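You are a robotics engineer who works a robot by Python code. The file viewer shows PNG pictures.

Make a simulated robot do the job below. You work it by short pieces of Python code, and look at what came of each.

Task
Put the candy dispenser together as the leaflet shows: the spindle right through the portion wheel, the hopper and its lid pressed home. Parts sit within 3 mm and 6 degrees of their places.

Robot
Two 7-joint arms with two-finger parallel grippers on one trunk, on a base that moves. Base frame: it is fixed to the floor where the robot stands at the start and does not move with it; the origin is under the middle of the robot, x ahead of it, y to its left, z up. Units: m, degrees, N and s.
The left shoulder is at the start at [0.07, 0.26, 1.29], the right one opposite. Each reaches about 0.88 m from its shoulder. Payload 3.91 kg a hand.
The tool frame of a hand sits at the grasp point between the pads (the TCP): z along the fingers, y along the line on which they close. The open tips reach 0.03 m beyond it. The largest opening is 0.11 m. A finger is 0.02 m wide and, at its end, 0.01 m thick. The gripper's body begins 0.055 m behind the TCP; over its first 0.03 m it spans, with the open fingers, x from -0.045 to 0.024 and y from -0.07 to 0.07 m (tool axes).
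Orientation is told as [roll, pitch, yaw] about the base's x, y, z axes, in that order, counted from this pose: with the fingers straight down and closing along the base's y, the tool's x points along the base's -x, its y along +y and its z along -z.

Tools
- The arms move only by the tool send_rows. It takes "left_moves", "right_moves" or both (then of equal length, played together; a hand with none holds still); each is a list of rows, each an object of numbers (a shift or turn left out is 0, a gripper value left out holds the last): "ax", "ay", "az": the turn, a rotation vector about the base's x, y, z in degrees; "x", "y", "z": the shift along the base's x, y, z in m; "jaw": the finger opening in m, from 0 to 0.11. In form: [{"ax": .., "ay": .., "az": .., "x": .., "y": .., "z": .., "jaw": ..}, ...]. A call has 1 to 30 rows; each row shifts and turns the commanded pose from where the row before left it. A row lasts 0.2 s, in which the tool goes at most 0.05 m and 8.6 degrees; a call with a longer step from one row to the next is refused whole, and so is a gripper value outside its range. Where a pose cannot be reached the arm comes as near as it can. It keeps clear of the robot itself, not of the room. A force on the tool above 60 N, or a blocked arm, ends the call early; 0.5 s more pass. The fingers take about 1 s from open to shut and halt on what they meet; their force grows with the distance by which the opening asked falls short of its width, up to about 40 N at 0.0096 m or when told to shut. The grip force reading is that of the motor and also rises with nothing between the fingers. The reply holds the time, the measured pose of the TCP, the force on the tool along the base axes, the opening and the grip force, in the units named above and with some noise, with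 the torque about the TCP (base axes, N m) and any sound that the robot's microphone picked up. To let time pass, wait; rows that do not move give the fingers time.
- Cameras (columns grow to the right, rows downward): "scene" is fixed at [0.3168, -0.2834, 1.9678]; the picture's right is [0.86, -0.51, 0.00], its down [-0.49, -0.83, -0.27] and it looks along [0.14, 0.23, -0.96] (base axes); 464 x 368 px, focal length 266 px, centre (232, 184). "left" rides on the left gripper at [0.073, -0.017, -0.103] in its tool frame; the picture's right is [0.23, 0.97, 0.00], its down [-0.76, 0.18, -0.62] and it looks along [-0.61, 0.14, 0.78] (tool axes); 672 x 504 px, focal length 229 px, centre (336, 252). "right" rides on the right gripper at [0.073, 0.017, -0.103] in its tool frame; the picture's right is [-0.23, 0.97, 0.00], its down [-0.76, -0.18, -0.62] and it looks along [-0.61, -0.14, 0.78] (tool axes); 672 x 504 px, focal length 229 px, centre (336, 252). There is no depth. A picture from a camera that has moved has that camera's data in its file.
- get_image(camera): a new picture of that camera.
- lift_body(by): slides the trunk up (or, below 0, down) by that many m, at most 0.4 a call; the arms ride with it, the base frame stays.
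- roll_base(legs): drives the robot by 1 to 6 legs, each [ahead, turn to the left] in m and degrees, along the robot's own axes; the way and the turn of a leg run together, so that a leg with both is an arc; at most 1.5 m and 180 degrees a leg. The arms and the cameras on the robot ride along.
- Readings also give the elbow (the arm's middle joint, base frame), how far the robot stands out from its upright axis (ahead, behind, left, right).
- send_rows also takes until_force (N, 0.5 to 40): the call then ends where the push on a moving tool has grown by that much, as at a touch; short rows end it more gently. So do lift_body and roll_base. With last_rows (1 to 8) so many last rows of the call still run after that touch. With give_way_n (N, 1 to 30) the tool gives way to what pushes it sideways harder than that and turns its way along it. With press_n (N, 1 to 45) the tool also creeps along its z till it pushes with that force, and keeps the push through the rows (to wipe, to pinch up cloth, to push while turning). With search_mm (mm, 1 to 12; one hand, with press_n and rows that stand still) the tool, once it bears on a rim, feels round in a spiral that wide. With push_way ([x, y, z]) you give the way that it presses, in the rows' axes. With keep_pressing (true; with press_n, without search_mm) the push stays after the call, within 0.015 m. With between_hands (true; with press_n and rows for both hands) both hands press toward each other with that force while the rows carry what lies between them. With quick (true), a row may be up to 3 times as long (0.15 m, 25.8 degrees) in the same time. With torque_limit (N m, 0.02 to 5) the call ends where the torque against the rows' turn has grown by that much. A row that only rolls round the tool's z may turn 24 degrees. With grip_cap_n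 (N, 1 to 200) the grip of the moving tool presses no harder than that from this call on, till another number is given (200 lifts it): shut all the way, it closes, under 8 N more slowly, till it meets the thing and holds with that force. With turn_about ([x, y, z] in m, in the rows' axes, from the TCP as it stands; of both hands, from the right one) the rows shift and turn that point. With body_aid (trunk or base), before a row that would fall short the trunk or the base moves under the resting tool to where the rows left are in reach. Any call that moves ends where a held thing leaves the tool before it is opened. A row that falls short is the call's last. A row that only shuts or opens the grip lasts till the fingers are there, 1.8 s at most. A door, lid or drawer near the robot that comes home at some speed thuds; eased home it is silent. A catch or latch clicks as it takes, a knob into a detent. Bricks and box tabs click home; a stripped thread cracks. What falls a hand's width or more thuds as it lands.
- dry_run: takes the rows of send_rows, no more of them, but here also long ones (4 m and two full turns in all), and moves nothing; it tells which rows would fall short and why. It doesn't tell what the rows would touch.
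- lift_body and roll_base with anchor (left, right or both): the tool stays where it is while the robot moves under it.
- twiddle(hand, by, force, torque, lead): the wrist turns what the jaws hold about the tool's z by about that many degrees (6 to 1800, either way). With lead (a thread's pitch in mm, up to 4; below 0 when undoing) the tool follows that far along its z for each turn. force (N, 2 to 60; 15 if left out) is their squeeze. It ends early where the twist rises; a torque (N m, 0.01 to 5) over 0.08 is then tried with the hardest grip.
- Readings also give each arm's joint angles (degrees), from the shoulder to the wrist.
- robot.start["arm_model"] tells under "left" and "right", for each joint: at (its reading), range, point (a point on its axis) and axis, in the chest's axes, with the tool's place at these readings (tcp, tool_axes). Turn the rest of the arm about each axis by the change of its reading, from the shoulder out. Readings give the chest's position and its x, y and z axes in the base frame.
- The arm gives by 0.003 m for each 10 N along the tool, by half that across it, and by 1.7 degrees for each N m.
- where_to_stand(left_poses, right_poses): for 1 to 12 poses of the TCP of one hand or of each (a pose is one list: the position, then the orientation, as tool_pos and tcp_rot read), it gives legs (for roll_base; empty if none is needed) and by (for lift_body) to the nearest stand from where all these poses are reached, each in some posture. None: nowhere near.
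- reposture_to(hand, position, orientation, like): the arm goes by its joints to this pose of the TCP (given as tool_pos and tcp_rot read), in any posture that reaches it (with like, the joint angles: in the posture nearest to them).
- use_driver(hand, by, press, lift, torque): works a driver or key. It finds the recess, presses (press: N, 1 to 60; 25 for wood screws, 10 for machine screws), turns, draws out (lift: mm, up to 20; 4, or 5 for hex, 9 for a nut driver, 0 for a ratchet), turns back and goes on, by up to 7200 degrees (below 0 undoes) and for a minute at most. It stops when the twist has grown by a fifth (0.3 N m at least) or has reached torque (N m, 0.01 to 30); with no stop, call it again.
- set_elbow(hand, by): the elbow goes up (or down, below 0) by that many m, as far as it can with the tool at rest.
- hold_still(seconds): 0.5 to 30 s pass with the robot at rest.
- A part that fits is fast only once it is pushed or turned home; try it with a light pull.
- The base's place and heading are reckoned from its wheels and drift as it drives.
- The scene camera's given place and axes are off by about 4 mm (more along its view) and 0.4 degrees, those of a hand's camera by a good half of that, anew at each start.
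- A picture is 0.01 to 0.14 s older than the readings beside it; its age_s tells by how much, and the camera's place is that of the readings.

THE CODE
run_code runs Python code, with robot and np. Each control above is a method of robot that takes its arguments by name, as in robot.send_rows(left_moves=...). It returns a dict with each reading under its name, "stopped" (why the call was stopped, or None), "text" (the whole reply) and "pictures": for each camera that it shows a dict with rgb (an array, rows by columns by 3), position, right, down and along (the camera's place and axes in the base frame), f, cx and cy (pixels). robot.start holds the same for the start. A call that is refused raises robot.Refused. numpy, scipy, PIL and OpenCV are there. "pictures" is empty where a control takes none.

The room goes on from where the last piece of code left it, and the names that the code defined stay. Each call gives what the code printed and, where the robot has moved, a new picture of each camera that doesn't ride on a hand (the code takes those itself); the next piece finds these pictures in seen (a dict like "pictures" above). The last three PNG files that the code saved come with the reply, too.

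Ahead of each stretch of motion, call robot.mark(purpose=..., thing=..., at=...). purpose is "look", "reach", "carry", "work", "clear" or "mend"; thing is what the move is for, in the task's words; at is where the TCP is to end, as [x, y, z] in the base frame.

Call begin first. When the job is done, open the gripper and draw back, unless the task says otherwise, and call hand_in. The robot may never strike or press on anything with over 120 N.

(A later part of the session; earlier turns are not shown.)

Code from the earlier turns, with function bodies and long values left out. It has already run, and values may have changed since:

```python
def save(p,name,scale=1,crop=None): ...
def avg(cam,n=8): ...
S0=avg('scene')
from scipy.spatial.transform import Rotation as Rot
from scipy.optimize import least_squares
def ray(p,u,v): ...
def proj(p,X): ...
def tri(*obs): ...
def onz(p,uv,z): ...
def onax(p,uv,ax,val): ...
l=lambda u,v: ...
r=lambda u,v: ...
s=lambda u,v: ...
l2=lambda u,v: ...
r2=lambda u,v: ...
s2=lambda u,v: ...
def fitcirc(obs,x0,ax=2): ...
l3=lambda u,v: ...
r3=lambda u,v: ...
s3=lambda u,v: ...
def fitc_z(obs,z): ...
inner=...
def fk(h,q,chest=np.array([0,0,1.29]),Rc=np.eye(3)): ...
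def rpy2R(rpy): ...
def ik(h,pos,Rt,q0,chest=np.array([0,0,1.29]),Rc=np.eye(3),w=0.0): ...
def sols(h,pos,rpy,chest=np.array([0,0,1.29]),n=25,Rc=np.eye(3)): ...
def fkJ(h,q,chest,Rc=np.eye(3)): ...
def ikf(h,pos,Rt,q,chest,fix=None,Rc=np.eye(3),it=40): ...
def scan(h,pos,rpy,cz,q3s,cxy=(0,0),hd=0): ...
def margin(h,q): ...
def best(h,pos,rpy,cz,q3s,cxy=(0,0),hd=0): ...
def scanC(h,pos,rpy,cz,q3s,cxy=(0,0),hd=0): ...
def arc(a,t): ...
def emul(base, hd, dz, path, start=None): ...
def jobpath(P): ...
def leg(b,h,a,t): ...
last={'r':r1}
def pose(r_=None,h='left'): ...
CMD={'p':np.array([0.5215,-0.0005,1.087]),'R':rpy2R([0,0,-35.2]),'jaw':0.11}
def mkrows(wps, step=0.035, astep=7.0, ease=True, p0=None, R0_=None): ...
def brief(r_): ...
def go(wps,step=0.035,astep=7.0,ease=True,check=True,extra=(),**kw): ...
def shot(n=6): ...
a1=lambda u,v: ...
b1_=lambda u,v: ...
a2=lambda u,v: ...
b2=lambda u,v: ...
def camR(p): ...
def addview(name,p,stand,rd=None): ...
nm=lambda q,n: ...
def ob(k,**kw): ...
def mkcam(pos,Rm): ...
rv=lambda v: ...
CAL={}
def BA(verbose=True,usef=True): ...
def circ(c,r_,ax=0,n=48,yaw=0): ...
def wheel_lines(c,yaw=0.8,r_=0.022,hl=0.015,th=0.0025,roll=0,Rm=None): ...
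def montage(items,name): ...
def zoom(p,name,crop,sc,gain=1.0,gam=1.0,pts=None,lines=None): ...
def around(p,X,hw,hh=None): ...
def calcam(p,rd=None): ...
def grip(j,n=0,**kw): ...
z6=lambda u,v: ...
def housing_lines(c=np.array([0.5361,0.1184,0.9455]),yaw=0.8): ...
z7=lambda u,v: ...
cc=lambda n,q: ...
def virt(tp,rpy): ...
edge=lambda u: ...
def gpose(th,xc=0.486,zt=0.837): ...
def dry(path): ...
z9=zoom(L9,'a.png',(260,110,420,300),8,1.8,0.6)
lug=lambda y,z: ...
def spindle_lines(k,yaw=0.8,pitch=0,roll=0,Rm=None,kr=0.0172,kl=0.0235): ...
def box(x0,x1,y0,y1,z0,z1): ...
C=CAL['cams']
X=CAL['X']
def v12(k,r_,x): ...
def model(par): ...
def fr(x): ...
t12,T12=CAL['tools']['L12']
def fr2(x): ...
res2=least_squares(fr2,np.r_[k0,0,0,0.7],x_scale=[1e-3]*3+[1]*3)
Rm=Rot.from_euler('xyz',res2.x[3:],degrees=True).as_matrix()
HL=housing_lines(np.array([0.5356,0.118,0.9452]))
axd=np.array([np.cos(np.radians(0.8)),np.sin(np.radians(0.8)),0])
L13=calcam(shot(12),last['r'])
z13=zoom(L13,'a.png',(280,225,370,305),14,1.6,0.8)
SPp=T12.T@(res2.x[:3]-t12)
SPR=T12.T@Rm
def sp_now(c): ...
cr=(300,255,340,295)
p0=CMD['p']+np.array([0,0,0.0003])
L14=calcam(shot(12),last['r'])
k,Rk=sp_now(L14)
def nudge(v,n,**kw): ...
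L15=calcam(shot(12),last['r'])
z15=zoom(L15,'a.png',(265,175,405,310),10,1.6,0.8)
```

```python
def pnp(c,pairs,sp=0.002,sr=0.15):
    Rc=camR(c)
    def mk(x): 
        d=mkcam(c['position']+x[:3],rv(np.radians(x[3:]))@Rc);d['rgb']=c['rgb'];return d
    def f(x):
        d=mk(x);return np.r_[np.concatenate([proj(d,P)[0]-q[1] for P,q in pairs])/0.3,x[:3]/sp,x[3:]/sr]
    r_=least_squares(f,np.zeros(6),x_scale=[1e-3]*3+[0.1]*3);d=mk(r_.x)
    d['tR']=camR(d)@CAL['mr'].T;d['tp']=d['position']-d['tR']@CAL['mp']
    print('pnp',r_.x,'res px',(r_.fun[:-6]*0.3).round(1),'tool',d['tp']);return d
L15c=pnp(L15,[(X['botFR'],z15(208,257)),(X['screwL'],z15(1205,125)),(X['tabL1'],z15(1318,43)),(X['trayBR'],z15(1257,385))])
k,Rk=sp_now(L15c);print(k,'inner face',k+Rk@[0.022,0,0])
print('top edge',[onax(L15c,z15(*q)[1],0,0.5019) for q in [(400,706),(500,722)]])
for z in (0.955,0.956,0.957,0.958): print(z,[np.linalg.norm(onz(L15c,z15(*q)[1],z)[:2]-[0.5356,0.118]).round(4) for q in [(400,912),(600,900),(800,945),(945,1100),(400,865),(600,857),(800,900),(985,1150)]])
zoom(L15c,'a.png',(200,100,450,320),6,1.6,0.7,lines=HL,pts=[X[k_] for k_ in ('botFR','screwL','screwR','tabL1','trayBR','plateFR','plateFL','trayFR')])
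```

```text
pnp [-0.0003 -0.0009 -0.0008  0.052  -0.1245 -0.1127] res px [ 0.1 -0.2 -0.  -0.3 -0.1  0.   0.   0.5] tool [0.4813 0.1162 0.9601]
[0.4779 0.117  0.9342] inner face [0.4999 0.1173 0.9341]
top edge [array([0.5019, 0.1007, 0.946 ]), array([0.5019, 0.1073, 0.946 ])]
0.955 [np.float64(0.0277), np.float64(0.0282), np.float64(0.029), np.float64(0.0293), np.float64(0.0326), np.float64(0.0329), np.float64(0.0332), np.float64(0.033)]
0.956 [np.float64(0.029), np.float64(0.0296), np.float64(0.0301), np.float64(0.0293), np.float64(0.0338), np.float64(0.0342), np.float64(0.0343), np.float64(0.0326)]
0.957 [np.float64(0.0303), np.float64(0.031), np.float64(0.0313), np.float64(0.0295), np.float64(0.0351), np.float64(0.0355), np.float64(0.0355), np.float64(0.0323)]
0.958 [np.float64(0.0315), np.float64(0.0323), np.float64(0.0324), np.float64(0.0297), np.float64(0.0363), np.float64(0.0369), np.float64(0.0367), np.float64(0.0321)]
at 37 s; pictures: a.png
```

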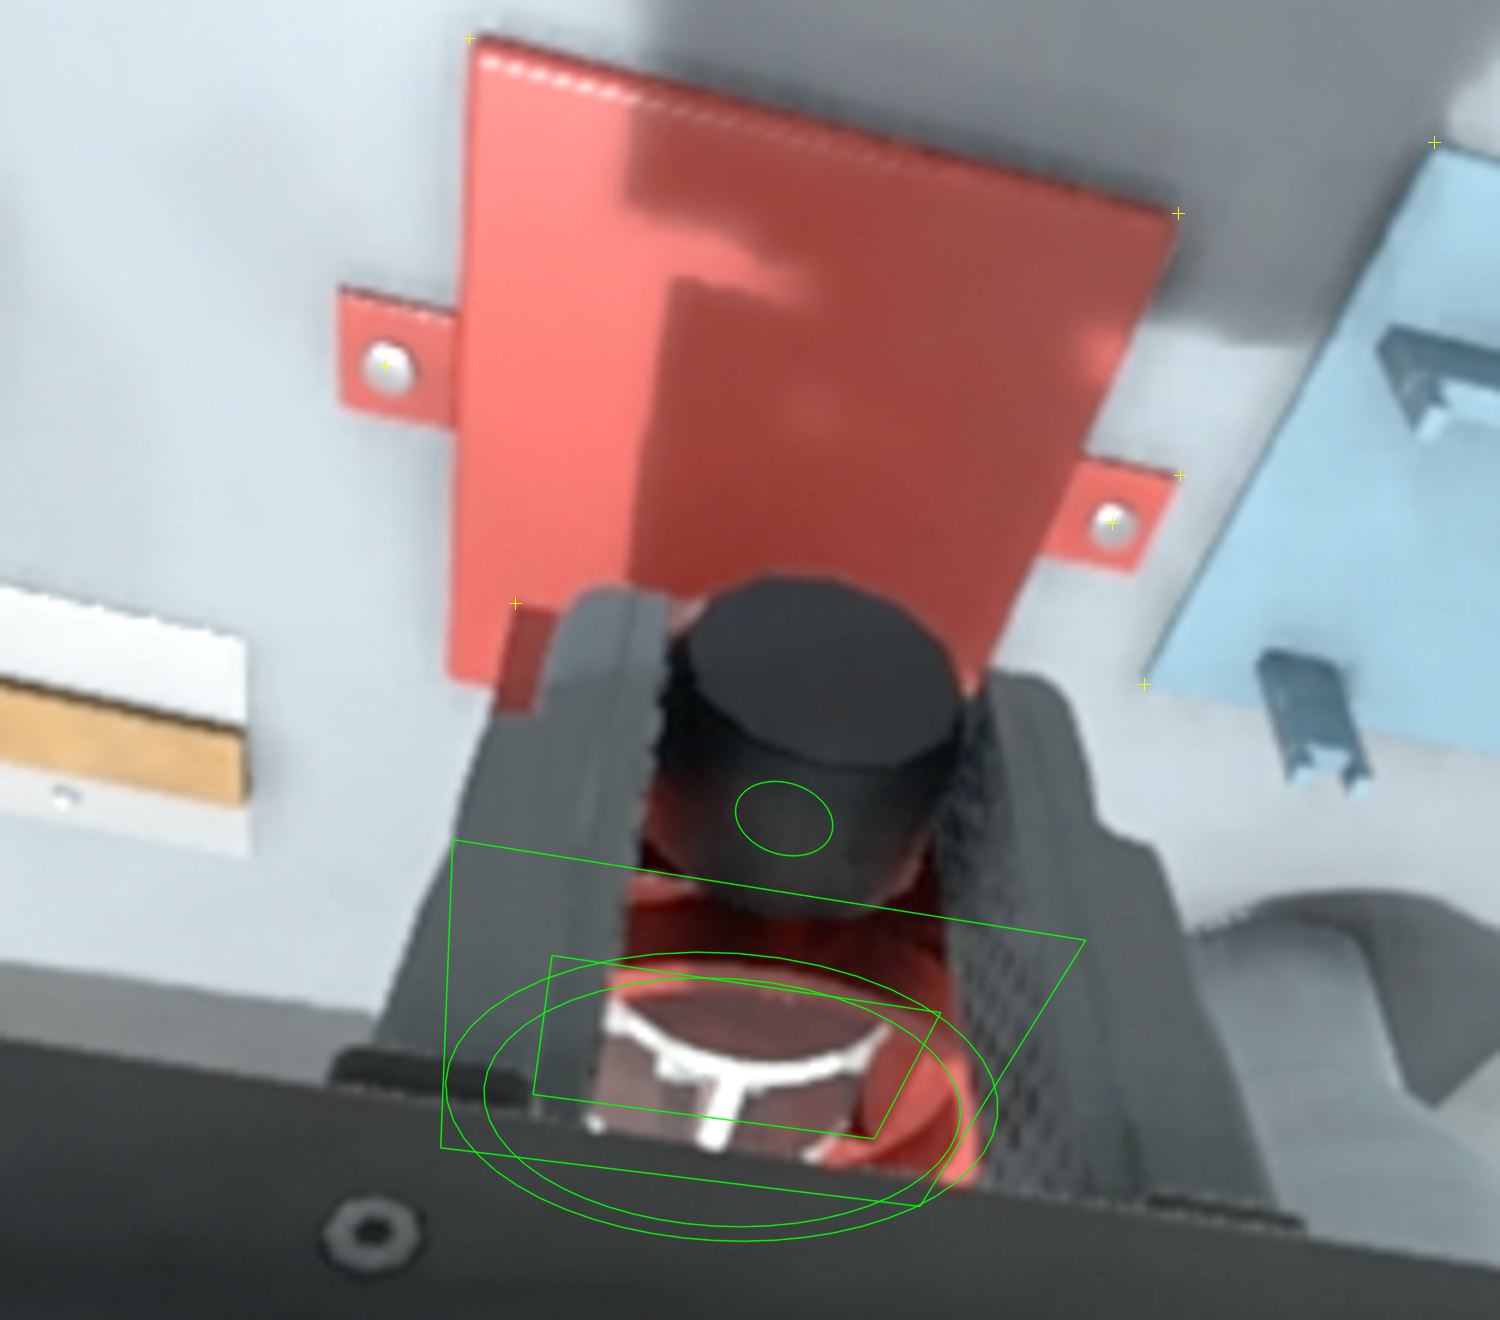

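```python
r_=nudge(axd*0.005,4,until_force=13)
L16=calcam(shot(12),last['r'])
z16=zoom(L16,'a.png',(265,175,405,310),10,1.6,0.8)
```

```text
stopped: None | t 37.6 pos [0.4824, 0.117, 0.9605] rot [1.8, -11.6, 0.7] F [-21.8, 1.9, -1.3] T [0.04, 0.21, -0.1] w 0.0326 gf 39.9
   q [83.0, -17.8, 121.6, 109.0, 50.5, -24.6, -139.3] elbow [0.342, -0.0749, 1.3392] chest [-0.1155, 0.035, 1.4002]
   >> left joints allow a turn about the tool's z of: [40.0, -320.0]
tool [0.482  0.1164 0.9607] [  1.8213 -11.5478   0.6608]
at 38 s; pictures: scene, a.png
```

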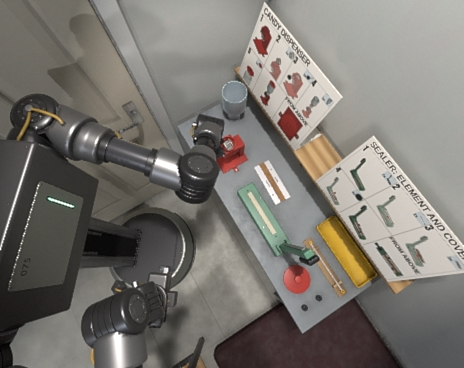

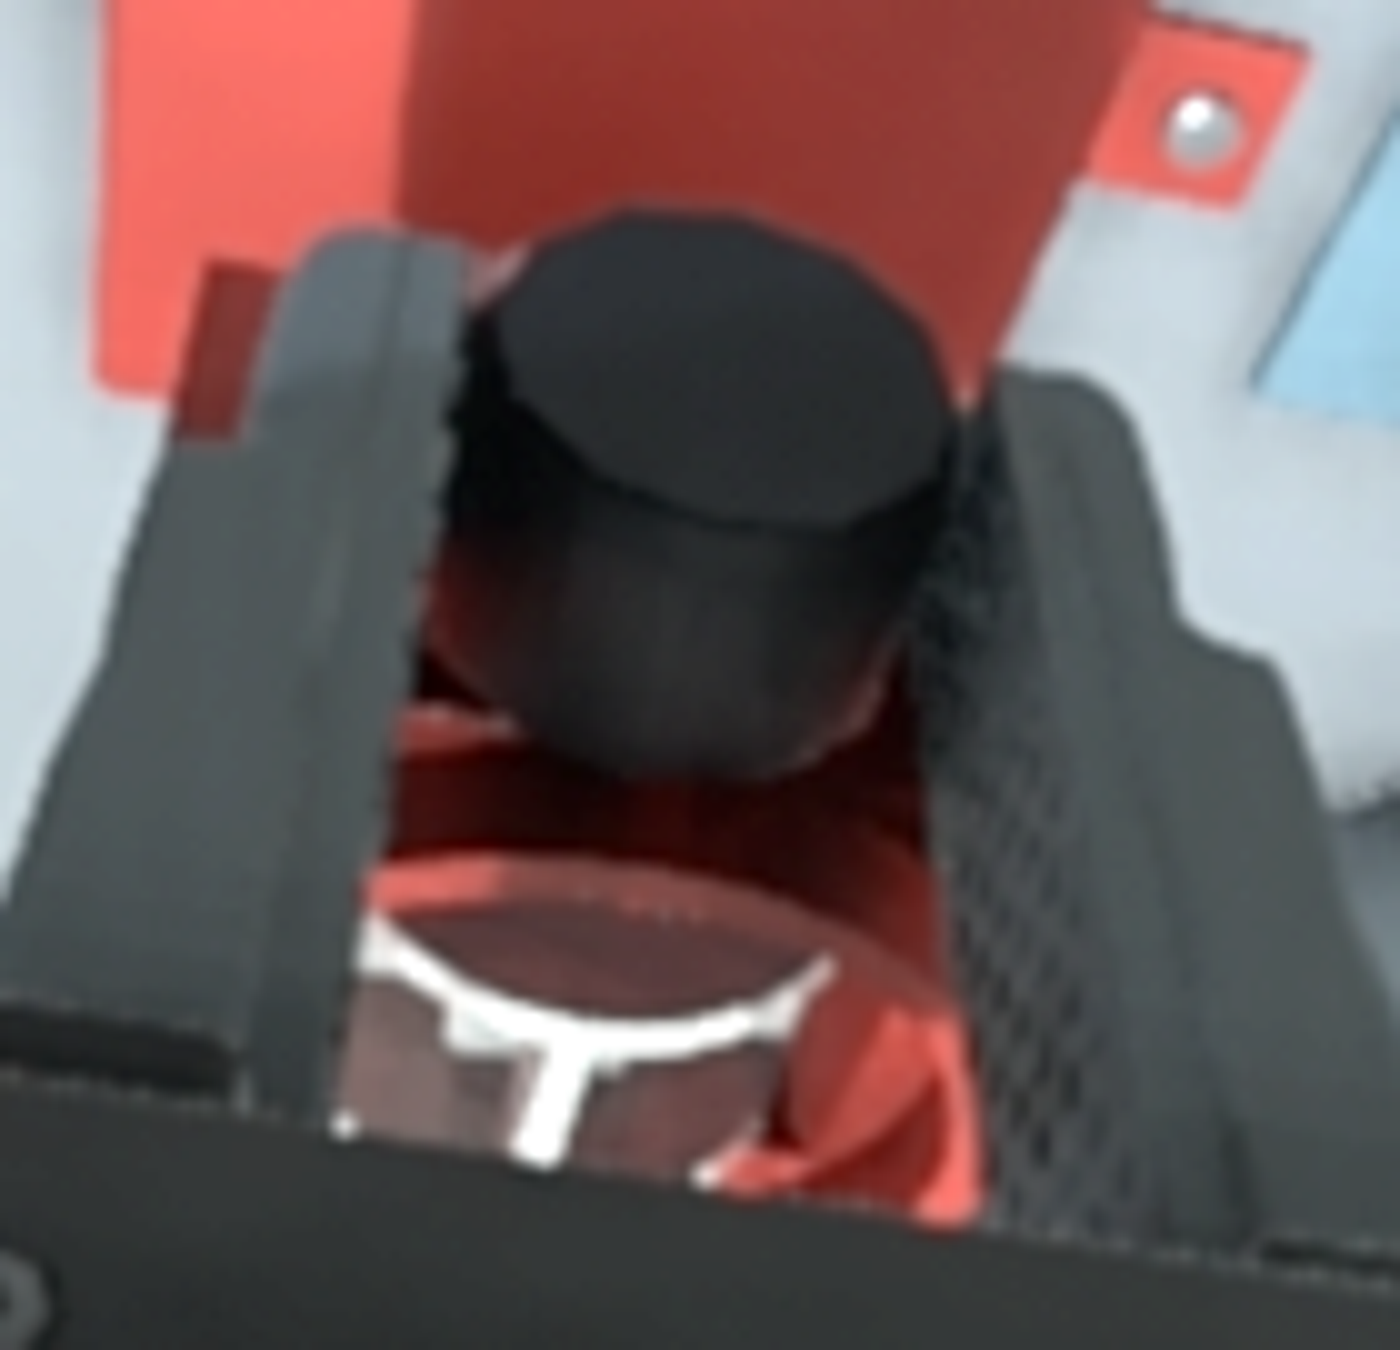

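```python
robot.mark(purpose='clear',thing='spindle',at=[0.478,0.117,1.0])
v=-axd*0.0107/2
r_=robot.send_rows(left_moves=[dict(x=float(v[0]),y=float(v[1]))]*2+[{}]+[dict(jaw=0.05)]);last['r']=r_;brief(r_)
CMD['p']=np.array([0.4824,0.1168,0.9606]);CMD['jaw']=0.05
r_=go([((0.478,0.1168,1.0),(0.5,-9,0.7),0.06)],step=0.02)
L17=calcam(shot(12),last['r'])
z17=zoom(L17,'a.png',(240,150,420,310),8,1.6,0.7)
h1=zoom(C['L1'],'b.png',(505,105,672,265),9,1.2,0.9)
```

```text
stopped: None | t 38.9 pos [0.4825, 0.1159, 0.961] rot [1.4, -12.3, 0.6] F [0.0, 0.5, 0.8] T [-0.01, -0.01, -0.01] w 0.0505 gf 0.0
   q [83.0, -18.2, 121.6, 110.3, 50.6, -26.2, -139.8] elbow [0.3364, -0.0745, 1.342] chest [-0.1113, 0.0356, 1.4001]
   >> left joints allow a turn about the tool's z of: [30.0, -320.0]
stopped: None | t 39.9 pos [0.478, 0.1155, 1.0005] rot [0.4, -9.3, 0.7] F [0.0, -0.8, -0.1] T [0.01, 0.0, 0.02] w 0.0605 gf 0.0
   q [88.0, -17.2, 119.5, 114.1, 57.1, -21.1, -146.4] elbow [0.3455, -0.0763, 1.37] chest [-0.1117, 0.0357, 1.4]
   >> left joints allow a turn about the tool's z of: [20.0, -320.0]
tool [0.4779 0.1155 1.    ] [ 0.4581 -9.331   0.773 ]
at 40 s; pictures: scene, a.png, b.png
```

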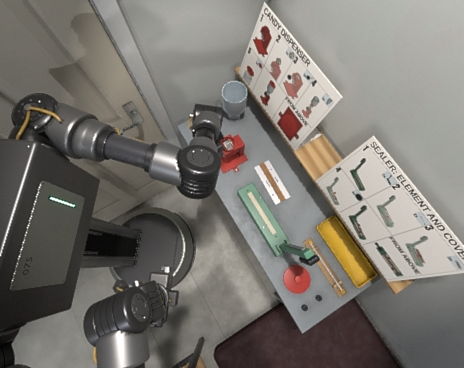

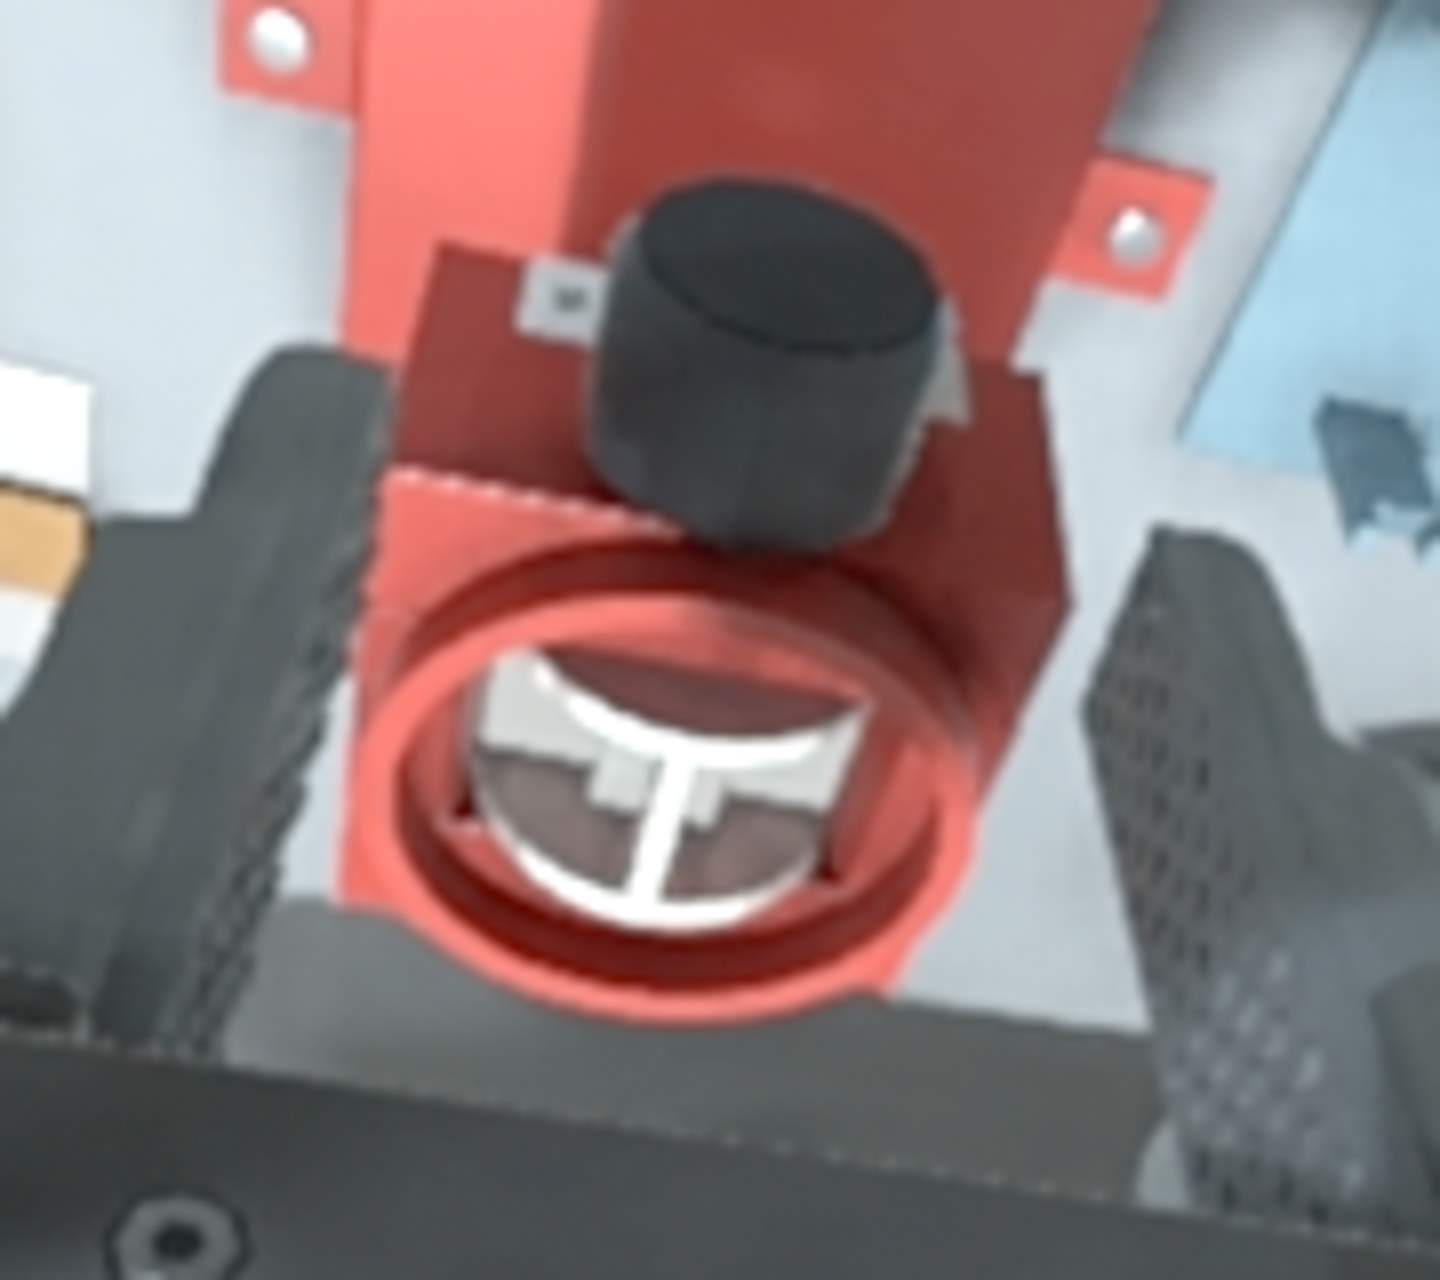

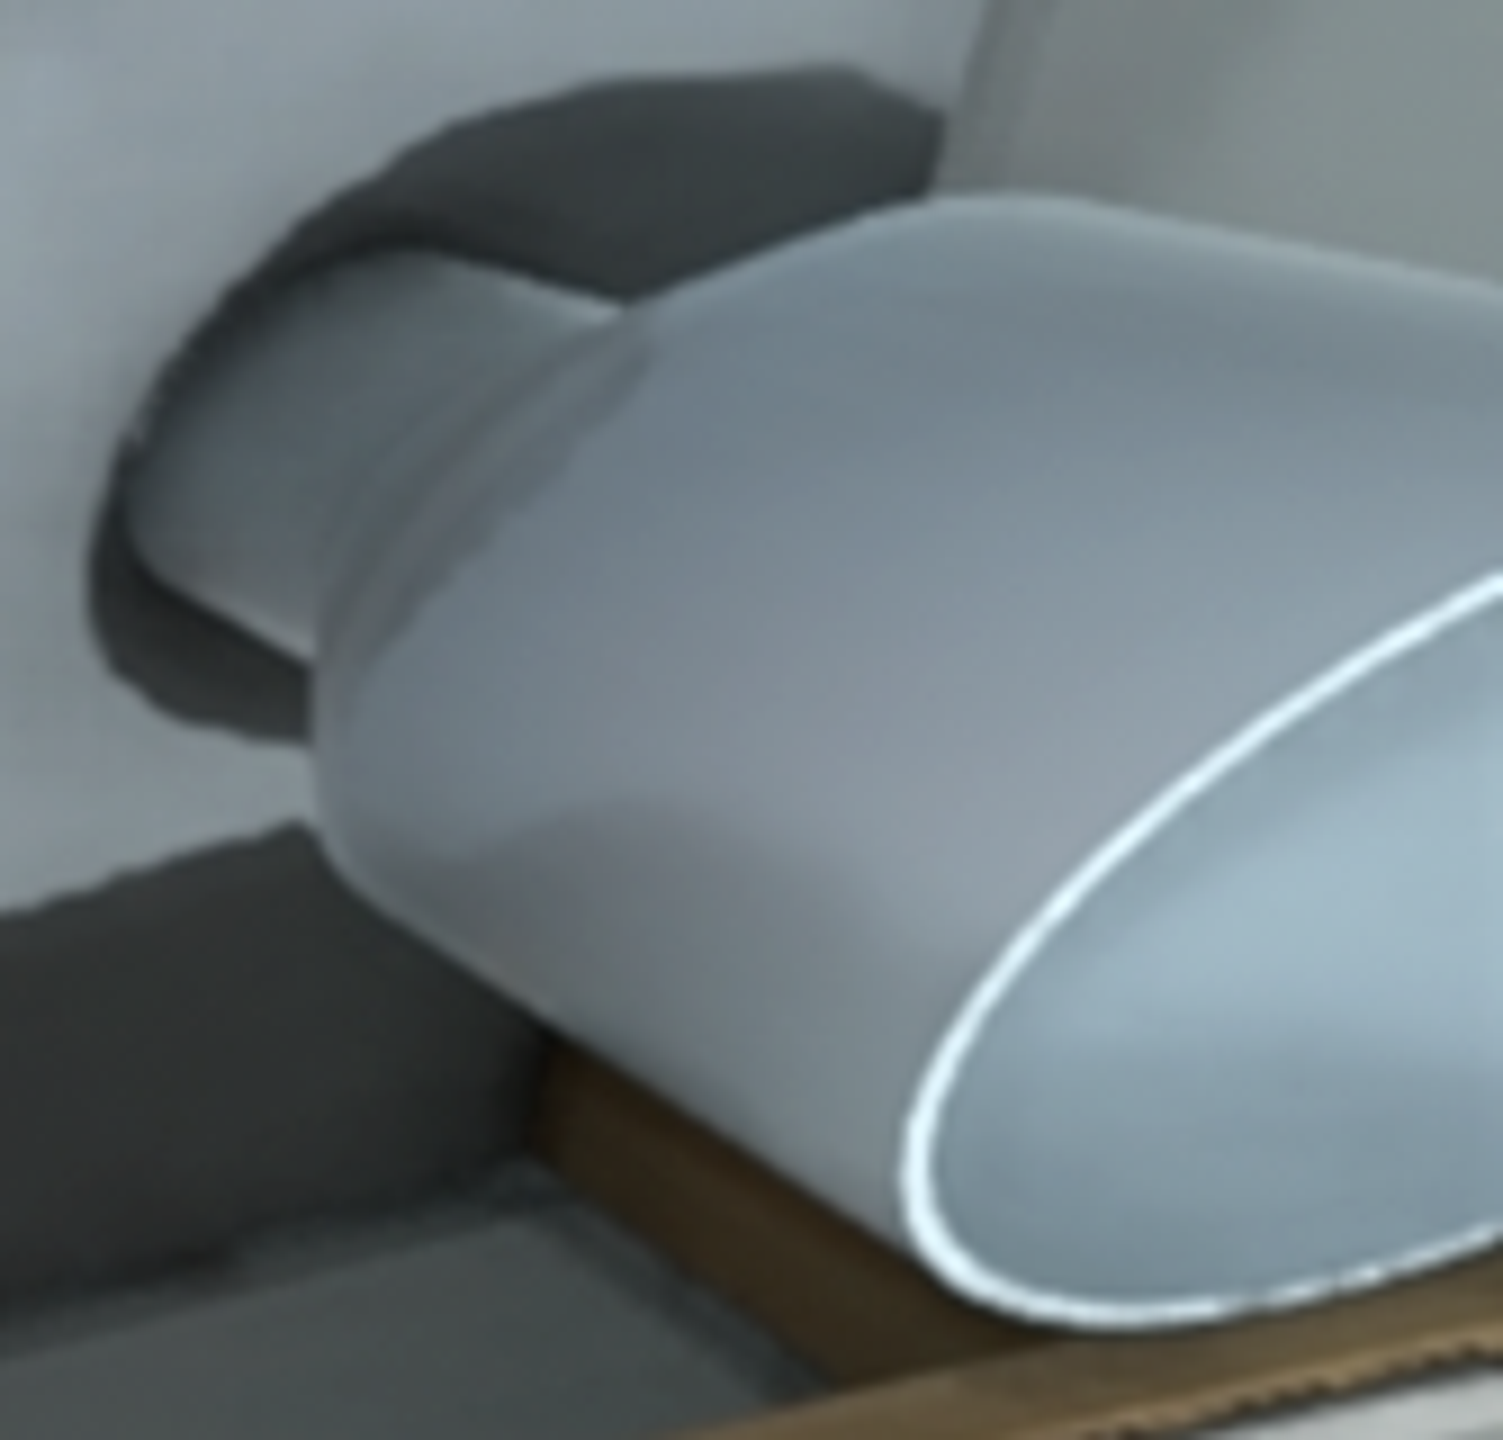

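```python
from scipy.ndimage import map_coordinates
L17c=pnp(L17,[(X['botFR'],z17(438,240)),(X['screwL'],z17(1135,235)),(X['screwR'],z17(278,40)),(X['tabL1'],z17(1213,177)),(X['trayBR'],z17(1178,440)),(X['botFL'],z17(1040,374)),(X['topFL'],z17(1073,607))])
print('knob face',onz(L17c,z17(790,265)[1],0.9341))
def ridge(c,cen,r_,angs=None,span=4,ch=None,minc=15):
    g=c['rgb'].astype(float).mean(2) if ch is None else c['rgb'][...,ch].astype(float);out=[]
    for a in (np.arange(0,360,6) if angs is None else angs):
        P=lambda a:cen+r_*np.array([np.cos(np.radians(a)),np.sin(np.radians(a)),0])
        u=proj(c,P(a))[0];t=proj(c,P(a+1))[0]-proj(c,P(a-1))[0];n=np.array([-t[1],t[0]])/np.linalg.norm(t)
        if not(5<u[0]<g.shape[1]-5 and 5<u[1]<g.shape[0]-5): continue
        s_=np.arange(-span,span+.01,0.1);q=u+s_[:,None]*n
        v=map_coordinates(g,[q[:,1]-0.5,q[:,0]-0.5],order=3);i=v.argmax()
        if 15<i<len(s_)-16 and v[i]-max(v[i-15],v[i+15])>minc: out.append((c,q[i]))
    return out
def fitcirc_px(obs,x0,fixz=None):
    def f(x):
        cen=x[:3] if fixz is None else np.r_[x[:2],fixz];out=[]
        for c,uv in obs:
            Pw=onz(c,uv,cen[2]);d=Pw-cen;Q=cen+d/np.linalg.norm(d)*x[3]
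            t=np.cross([0,0,1],d);t=proj(c,Q+t*0.01)[0]-proj(c,Q)[0];n=np.array([-t[1],t[0]])/np.linalg.norm(t)
            out.append((proj(c,Q)[0]-uv)@n)
        return np.array(out)
    r_=least_squares(f,x0,x_scale=1e-3,loss='soft_l1',f_scale=0.3);return r_.x,np.median(np.abs(r_.fun)),len(obs)
x=np.array([0.674,0.297,0.989,0.0525])
for it in range(3):
    o=sum([ridge(C[n],x[:3],x[3],span=6 if it==0 else 3) for n in ('L0','L1','R0','L2')],[]);x,e,n=fitcirc_px(o,x);print(x,e,n)
hop=x.copy()
cw=lambda q:(C[q[0]['name']] if 'name' in q[0] else q[0],q[1])
nk=[(C['L9'],z9(*q)[1]) for q in [(487,1430),(505,1372),(580,1335),(680,1325),(770,1348),(815,1400)]]+[h1(*q) for q in [(128,500),(170,400),(260,300),(380,248),(150,570)]]+[(C['L0'],(u/6+215,v/6+165)) for u,v in [(420,200),(470,155),(520,148),(580,185),(605,230)]]
print('neck',fitcirc_px(nk,[0.674,0.297,0.802,0.029],0.8015))
w17=lambda u,v:(L17c,z17(u,v)[1]);w7=lambda u,v:(C['L7'],z7(u,v)[1])
inn=[w17(*q) for q in [(395,790),(440,700),(540,648),(680,640),(820,680),(915,750),(940,820),(890,920),(780,980),(660,993),(520,950),(430,880)]]+[w7(*q) for q in [(272,950),(330,815),(450,735),(600,705),(760,745),(880,840),(935,980),(900,1120),(300,1070)]]+[(C['L0'],q[1]) for q in inner]
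print('collar inner',fitcirc_px(inn,[0.5356,0.118,0.956,0.03]))
def hopper_lines(c,H=0.187,R_=0.0535,Rm=np.eye(3)):
    return [L_@Rm.T+c for L_ in [circ([0,0,0],R_,2),circ([0,0,0],R_-0.002,2),circ([0,0,-H],0.029,2)]]
HPL=hopper_lines(hop[:3],hop[2]-0.8015,hop[3]+0.001)
montage([(C['L0'],(225,170,340,300),6,1.2,0.9,HPL),(C['L1'],(505,105,672,265),5,1.2,0.9,HPL)],'a.png')
```

```text
pnp [-0.0014  0.0005 -0.0003  0.0704 -0.2479 -0.0882] res px [-0.1  0.4 -0.   0.2 -0.2 -0.3  0.2  0.2 -0.1  0.5  0.2  0.1 -0.  -0.7] tool [0.4769 0.1159 1.0002]
knob face [0.4776 0.117  0.9341]
[0.6728 0.2954 0.9891 0.0527] 0.09191076045467965 108
[0.6728 0.2954 0.989  0.0527] 0.12164265433963015 109
[0.6728 0.2954 0.989  0.0527] 0.10188610792142734 109
neck (array([0.672 , 0.2957, 0.8052, 0.0303]), np.float64(0.305684119186233), 16)
collar inner (array([0.5353, 0.1183, 0.9558, 0.0294]), np.float64(0.4362802972642055), 33)
at 40 s; pictures: a.png
```

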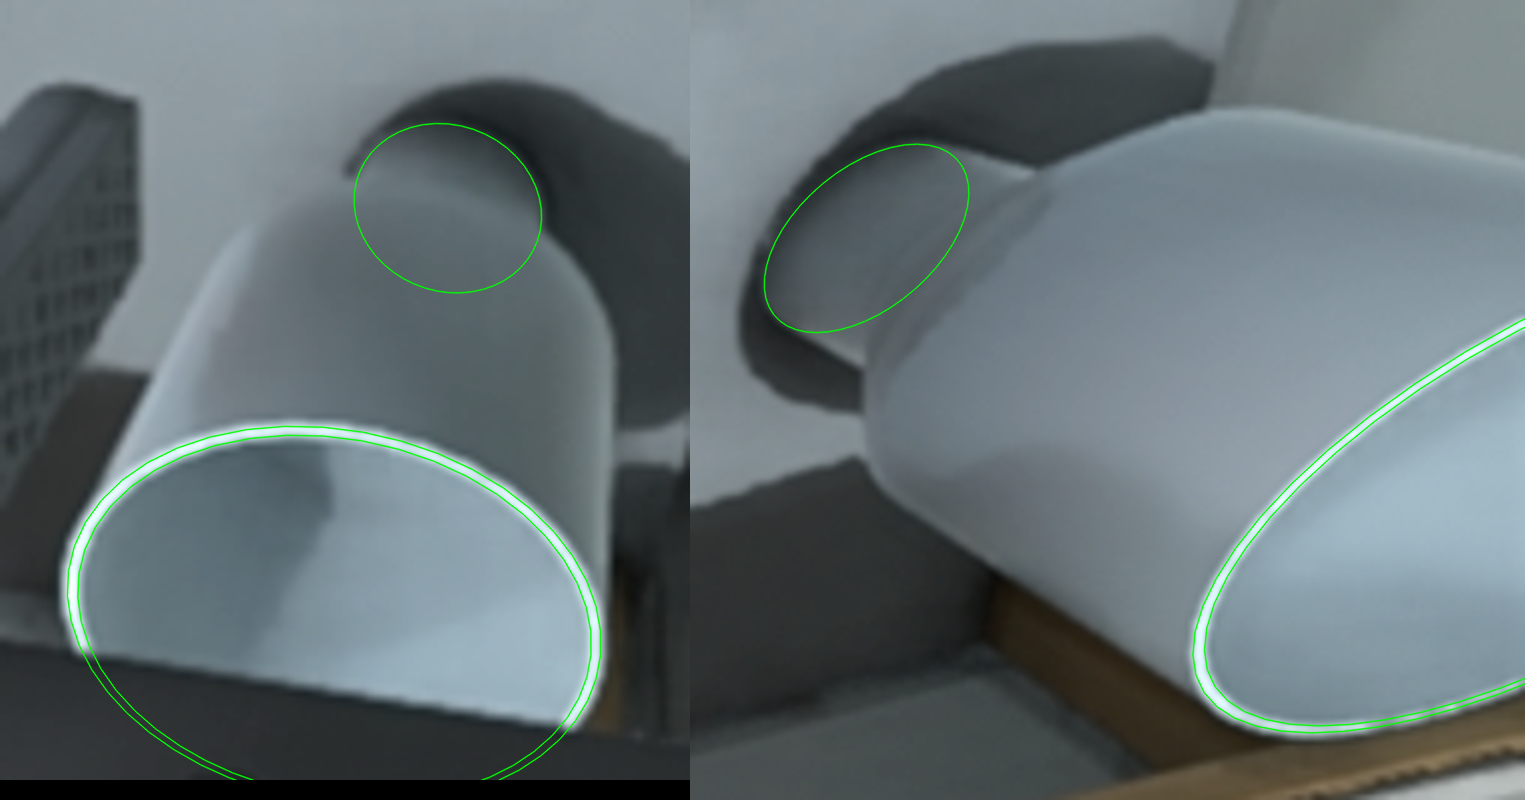

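```python
HC=np.array([0.6728,0.2954,0.989]);COL=np.array([0.5354,0.1182,0.9456])
PL=[circ([HC[0],HC[1],z],0.054,2) for z in (0.87,0.88,0.89)]+[circ([HC[0],HC[1],z],0.0293,2) for z in (0.8015,0.84,0.85)]
zoom(C['L1'],'a.png',(505,105,672,265),8,1.2,0.9,lines=PL)
def hgrip(th,depth=0.04,c=HC):
    t=np.radians(th);d=np.array([np.sin(t),0,-np.cos(t)])
    midp=c+[0,-0.0527,-depth/2];return midp+d*(depth/2/np.cos(t))-0.03*d
for th in (0,10,15,20):
    g=hgrip(th);c=virt(g,(0,-th,0));r0=np.linalg.norm(c['position'][:2]-HC[:2]);zs=0.882
    rmin=0.054-(r0-0.054)*(zs-0.8015)/(c['position'][2]-zs)
    o=(0,-th,0);pl=g-HC+COL+[0,0,0.1875]
    print(th,g,'visible r',round(rmin,4),'place',pl,dry([((0.56,0.19,1.05),o),(g+[-0.01,0,0.06],o),(g,o),(g+[-0.005,0,0.03],o),(g+[-0.04,-0.04,0.17],o),(pl+[0,0,0.03],o),(pl,o),(pl+[0,0,0.06],o)]))
# leaflet's lower edge
print(tri((C['L1'],(1100/2,582/2)),(C['L1'],(1100/2,582/2))) if False else '')
for z in (0.95,1.0,1.05): print(z,onz(C['L1'],(1100/2,565/2),z),onz(C['L0'],(100/2,558/2),z),onz(C['R0'],(1250/2,668/2),z),onz(S0,(760/3,290/3),z))
```

```text
0 [0.6728 0.2427 0.979 ] visible r 0.0341 place [0.5354 0.0655 1.1231] every row is in reach
10 [0.6711 0.2427 0.9785] visible r 0.0263 place [0.5337 0.0655 1.1226] every row is in reach
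15 [0.6704 0.2427 0.978 ] visible r 0.0219 place [0.533  0.0655 1.1221] every row is in reach
20 [0.6698 0.2427 0.9772] visible r 0.0172 place [0.5324 0.0655 1.1213] every row is in reach

0.95 [0.8036 0.2338 0.95  ] [ 0.794  -0.0401  0.95  ] [0.8413 0.3756 0.95  ] [0.744 0.257 0.95 ]
1.0 [0.7299 0.191  1.    ] [0.7253 0.0337 1.    ] [0.7383 0.2857 1.    ] [0.723  0.2305 1.    ]
1.05 [0.6562 0.1482 1.05  ] [0.6566 0.1075 1.05  ] [0.6352 0.1957 1.05  ] [0.702  0.2039 1.05  ]
at 40 s; pictures: scene, a.png
```

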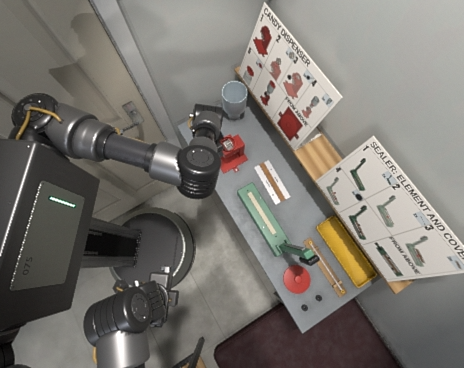

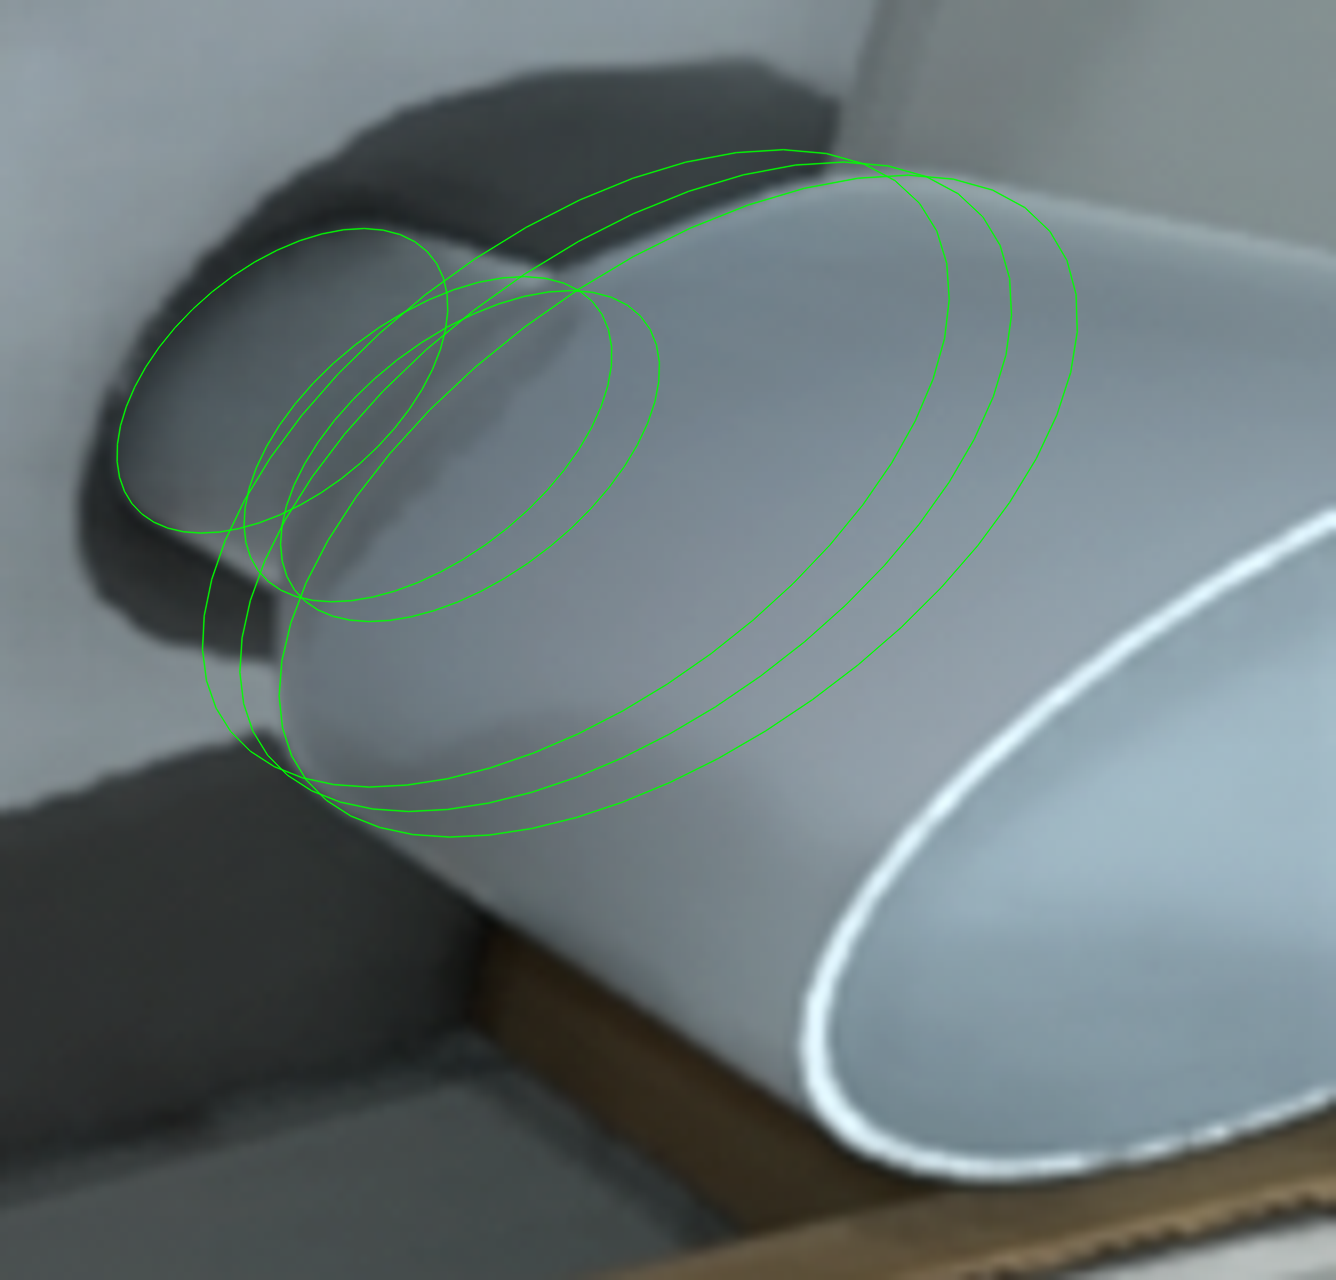

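```python
g=hgrip(10);oH=(0,-10,0)
robot.mark(purpose='reach',thing='hopper',at=[round(float(x),4) for x in g])
CMD['p']=np.array([0.4778,0.1157,1.0003])
r_=go([((0.53,0.155,1.035),oH,0.045),((0.64,0.232,1.04),oH,0.03),((0.664,0.2427,1.028),oH,0.026)])
L18=calcam(shot(10),last['r'])
x=hop.copy()
for it in range(2):
    o18=ridge(L18,x[:3],x[3],span=5);xx,e,n=fitcirc_px(o18,x,fixz=0.989);print(xx,e,n)
zoom(L18,'a.png',(200,60,672,360),3,1.4,0.8,lines=hopper_lines(HC,0.1875,0.0539)+[circ([HC[0],HC[1],0.889],0.054,2)])
```

```text
stopped: None | t 42.3 pos [0.6651, 0.2433, 1.0279] rot [0.0, -10.4, -0.1] F [-0.1, 0.6, -0.8] T [-0.02, -0.02, 0.01] w 0.0261 gf 0.0
   q [87.7, 13.5, 113.0, 72.5, 61.5, -3.8, -142.4] elbow [0.4575, 0.0944, 1.3751] chest [-0.1108, 0.0357, 1.4034]
   >> left joints allow a turn about the tool's z of: [40.0, -340.0]
tool [0.6647 0.2434 1.0282] [ -0.0063 -10.4093  -0.1553]
[0.6735 0.2955 0.989  0.0535] 0.12280628423276956 19
[0.6735 0.2955 0.989  0.0535] 0.12280628423276956 19
at 42 s; pictures: scene, a.png
```

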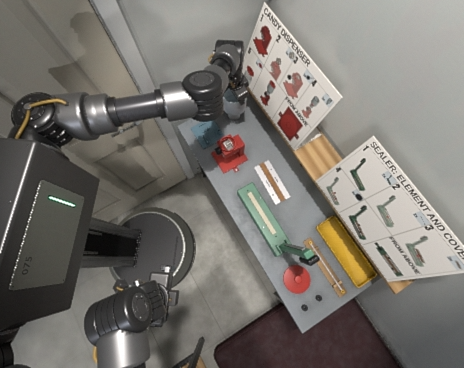

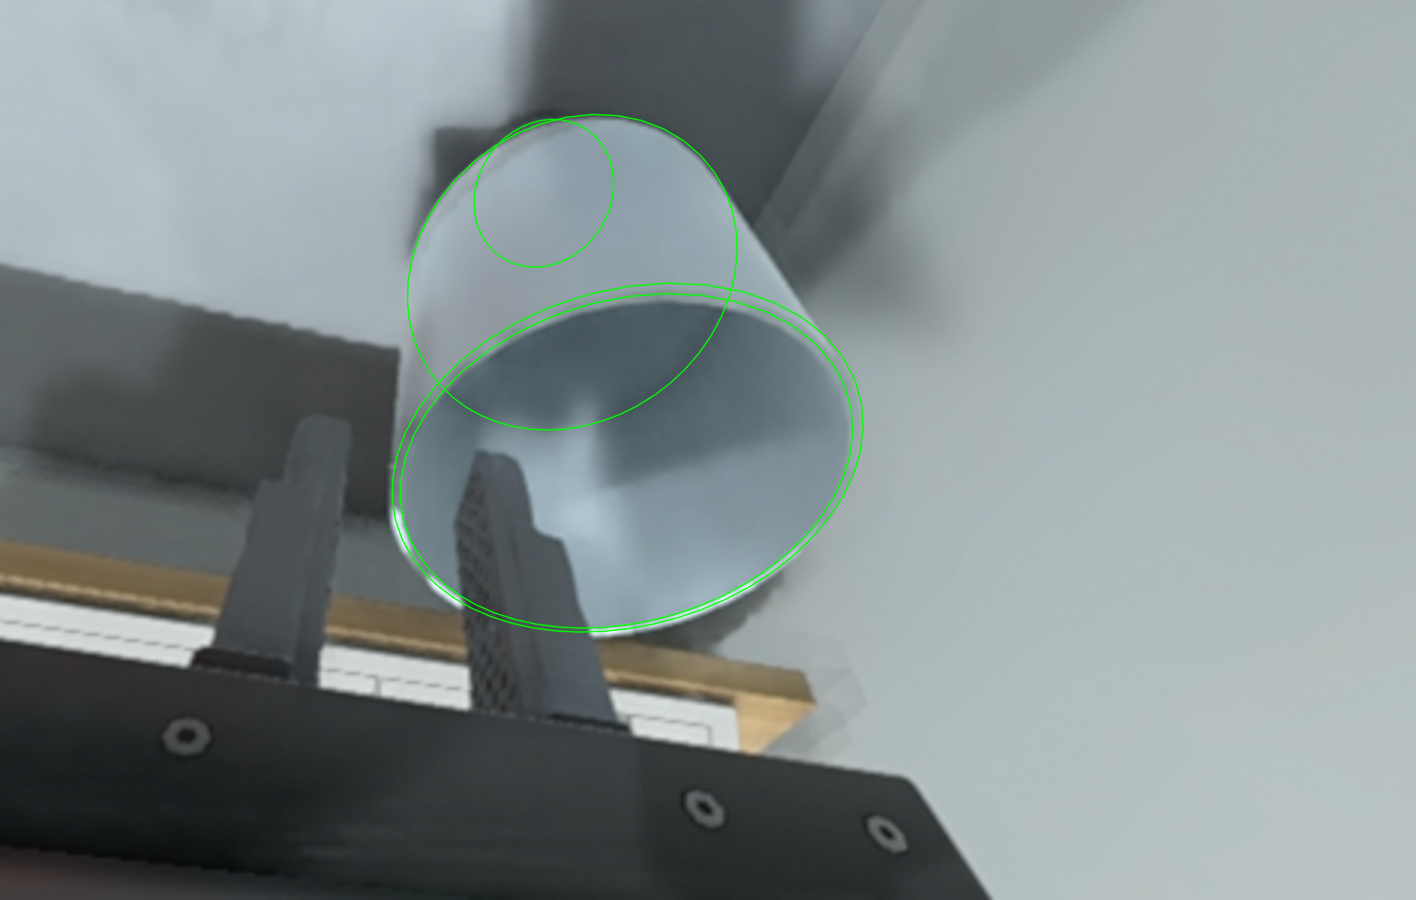

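```python
CMD['p']=np.array([0.6646,0.2432,1.028]);CMD['R']=rpy2R([0,-10.3,-0.1])
r_=go([((0.672,0.2428,0.9788),oH,0.016)],step=0.012,until_force=4)
L19=calcam(shot(10),last['r'])
if not r_['stopped']: grip(0.0)
L20=calcam(shot(10),last['r'])
HPL=hopper_lines(HC,0.1875,0.0539)+[circ([HC[0],HC[1],0.889],0.054,2)]
zoom(L19,'a.png',(290,90,560,330),5,1.4,0.8,lines=HPL);zoom(L20,'b.png',(290,90,560,330),5,1.4,0.8,lines=HPL)
```

```text
stopped: None | t 45.0 pos [0.6711, 0.243, 0.9792] rot [-0.1, -10.3, 0.0] F [0.2, 0.5, -0.2] T [0.01, -0.02, 0.01] w 0.0165 gf 0.1
   q [81.9, 15.6, 116.4, 64.1, 57.9, -4.4, -137.0] elbow [0.4558, 0.1086, 1.3398] chest [-0.1112, 0.0353, 1.4034]
   >> left joints allow a turn about the tool's z of: [70.0, -330.0]
tool [0.6708 0.2424 0.9791] [ -0.0703 -10.3145  -0.0161]
stopped: None | t 45.5 pos [0.6713, 0.2428, 0.9791] rot [-0.2, -10.3, 0.0] F [-0.5, -0.8, 0.3] T [-0.07, -0.01, -0.01] w 0.0037 gf 40.1
   q [81.9, 15.7, 116.4, 64.0, 57.9, -4.4, -137.0] elbow [0.4563, 0.1122, 1.3381] chest [-0.1112, 0.0352, 1.4034]
   >> left joints allow a turn about the tool's z of: [70.0, -330.0]
tool [0.671  0.2423 0.979 ] [ -0.1577 -10.3188  -0.012 ]
at 46 s; pictures: scene, a.png, b.png
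```

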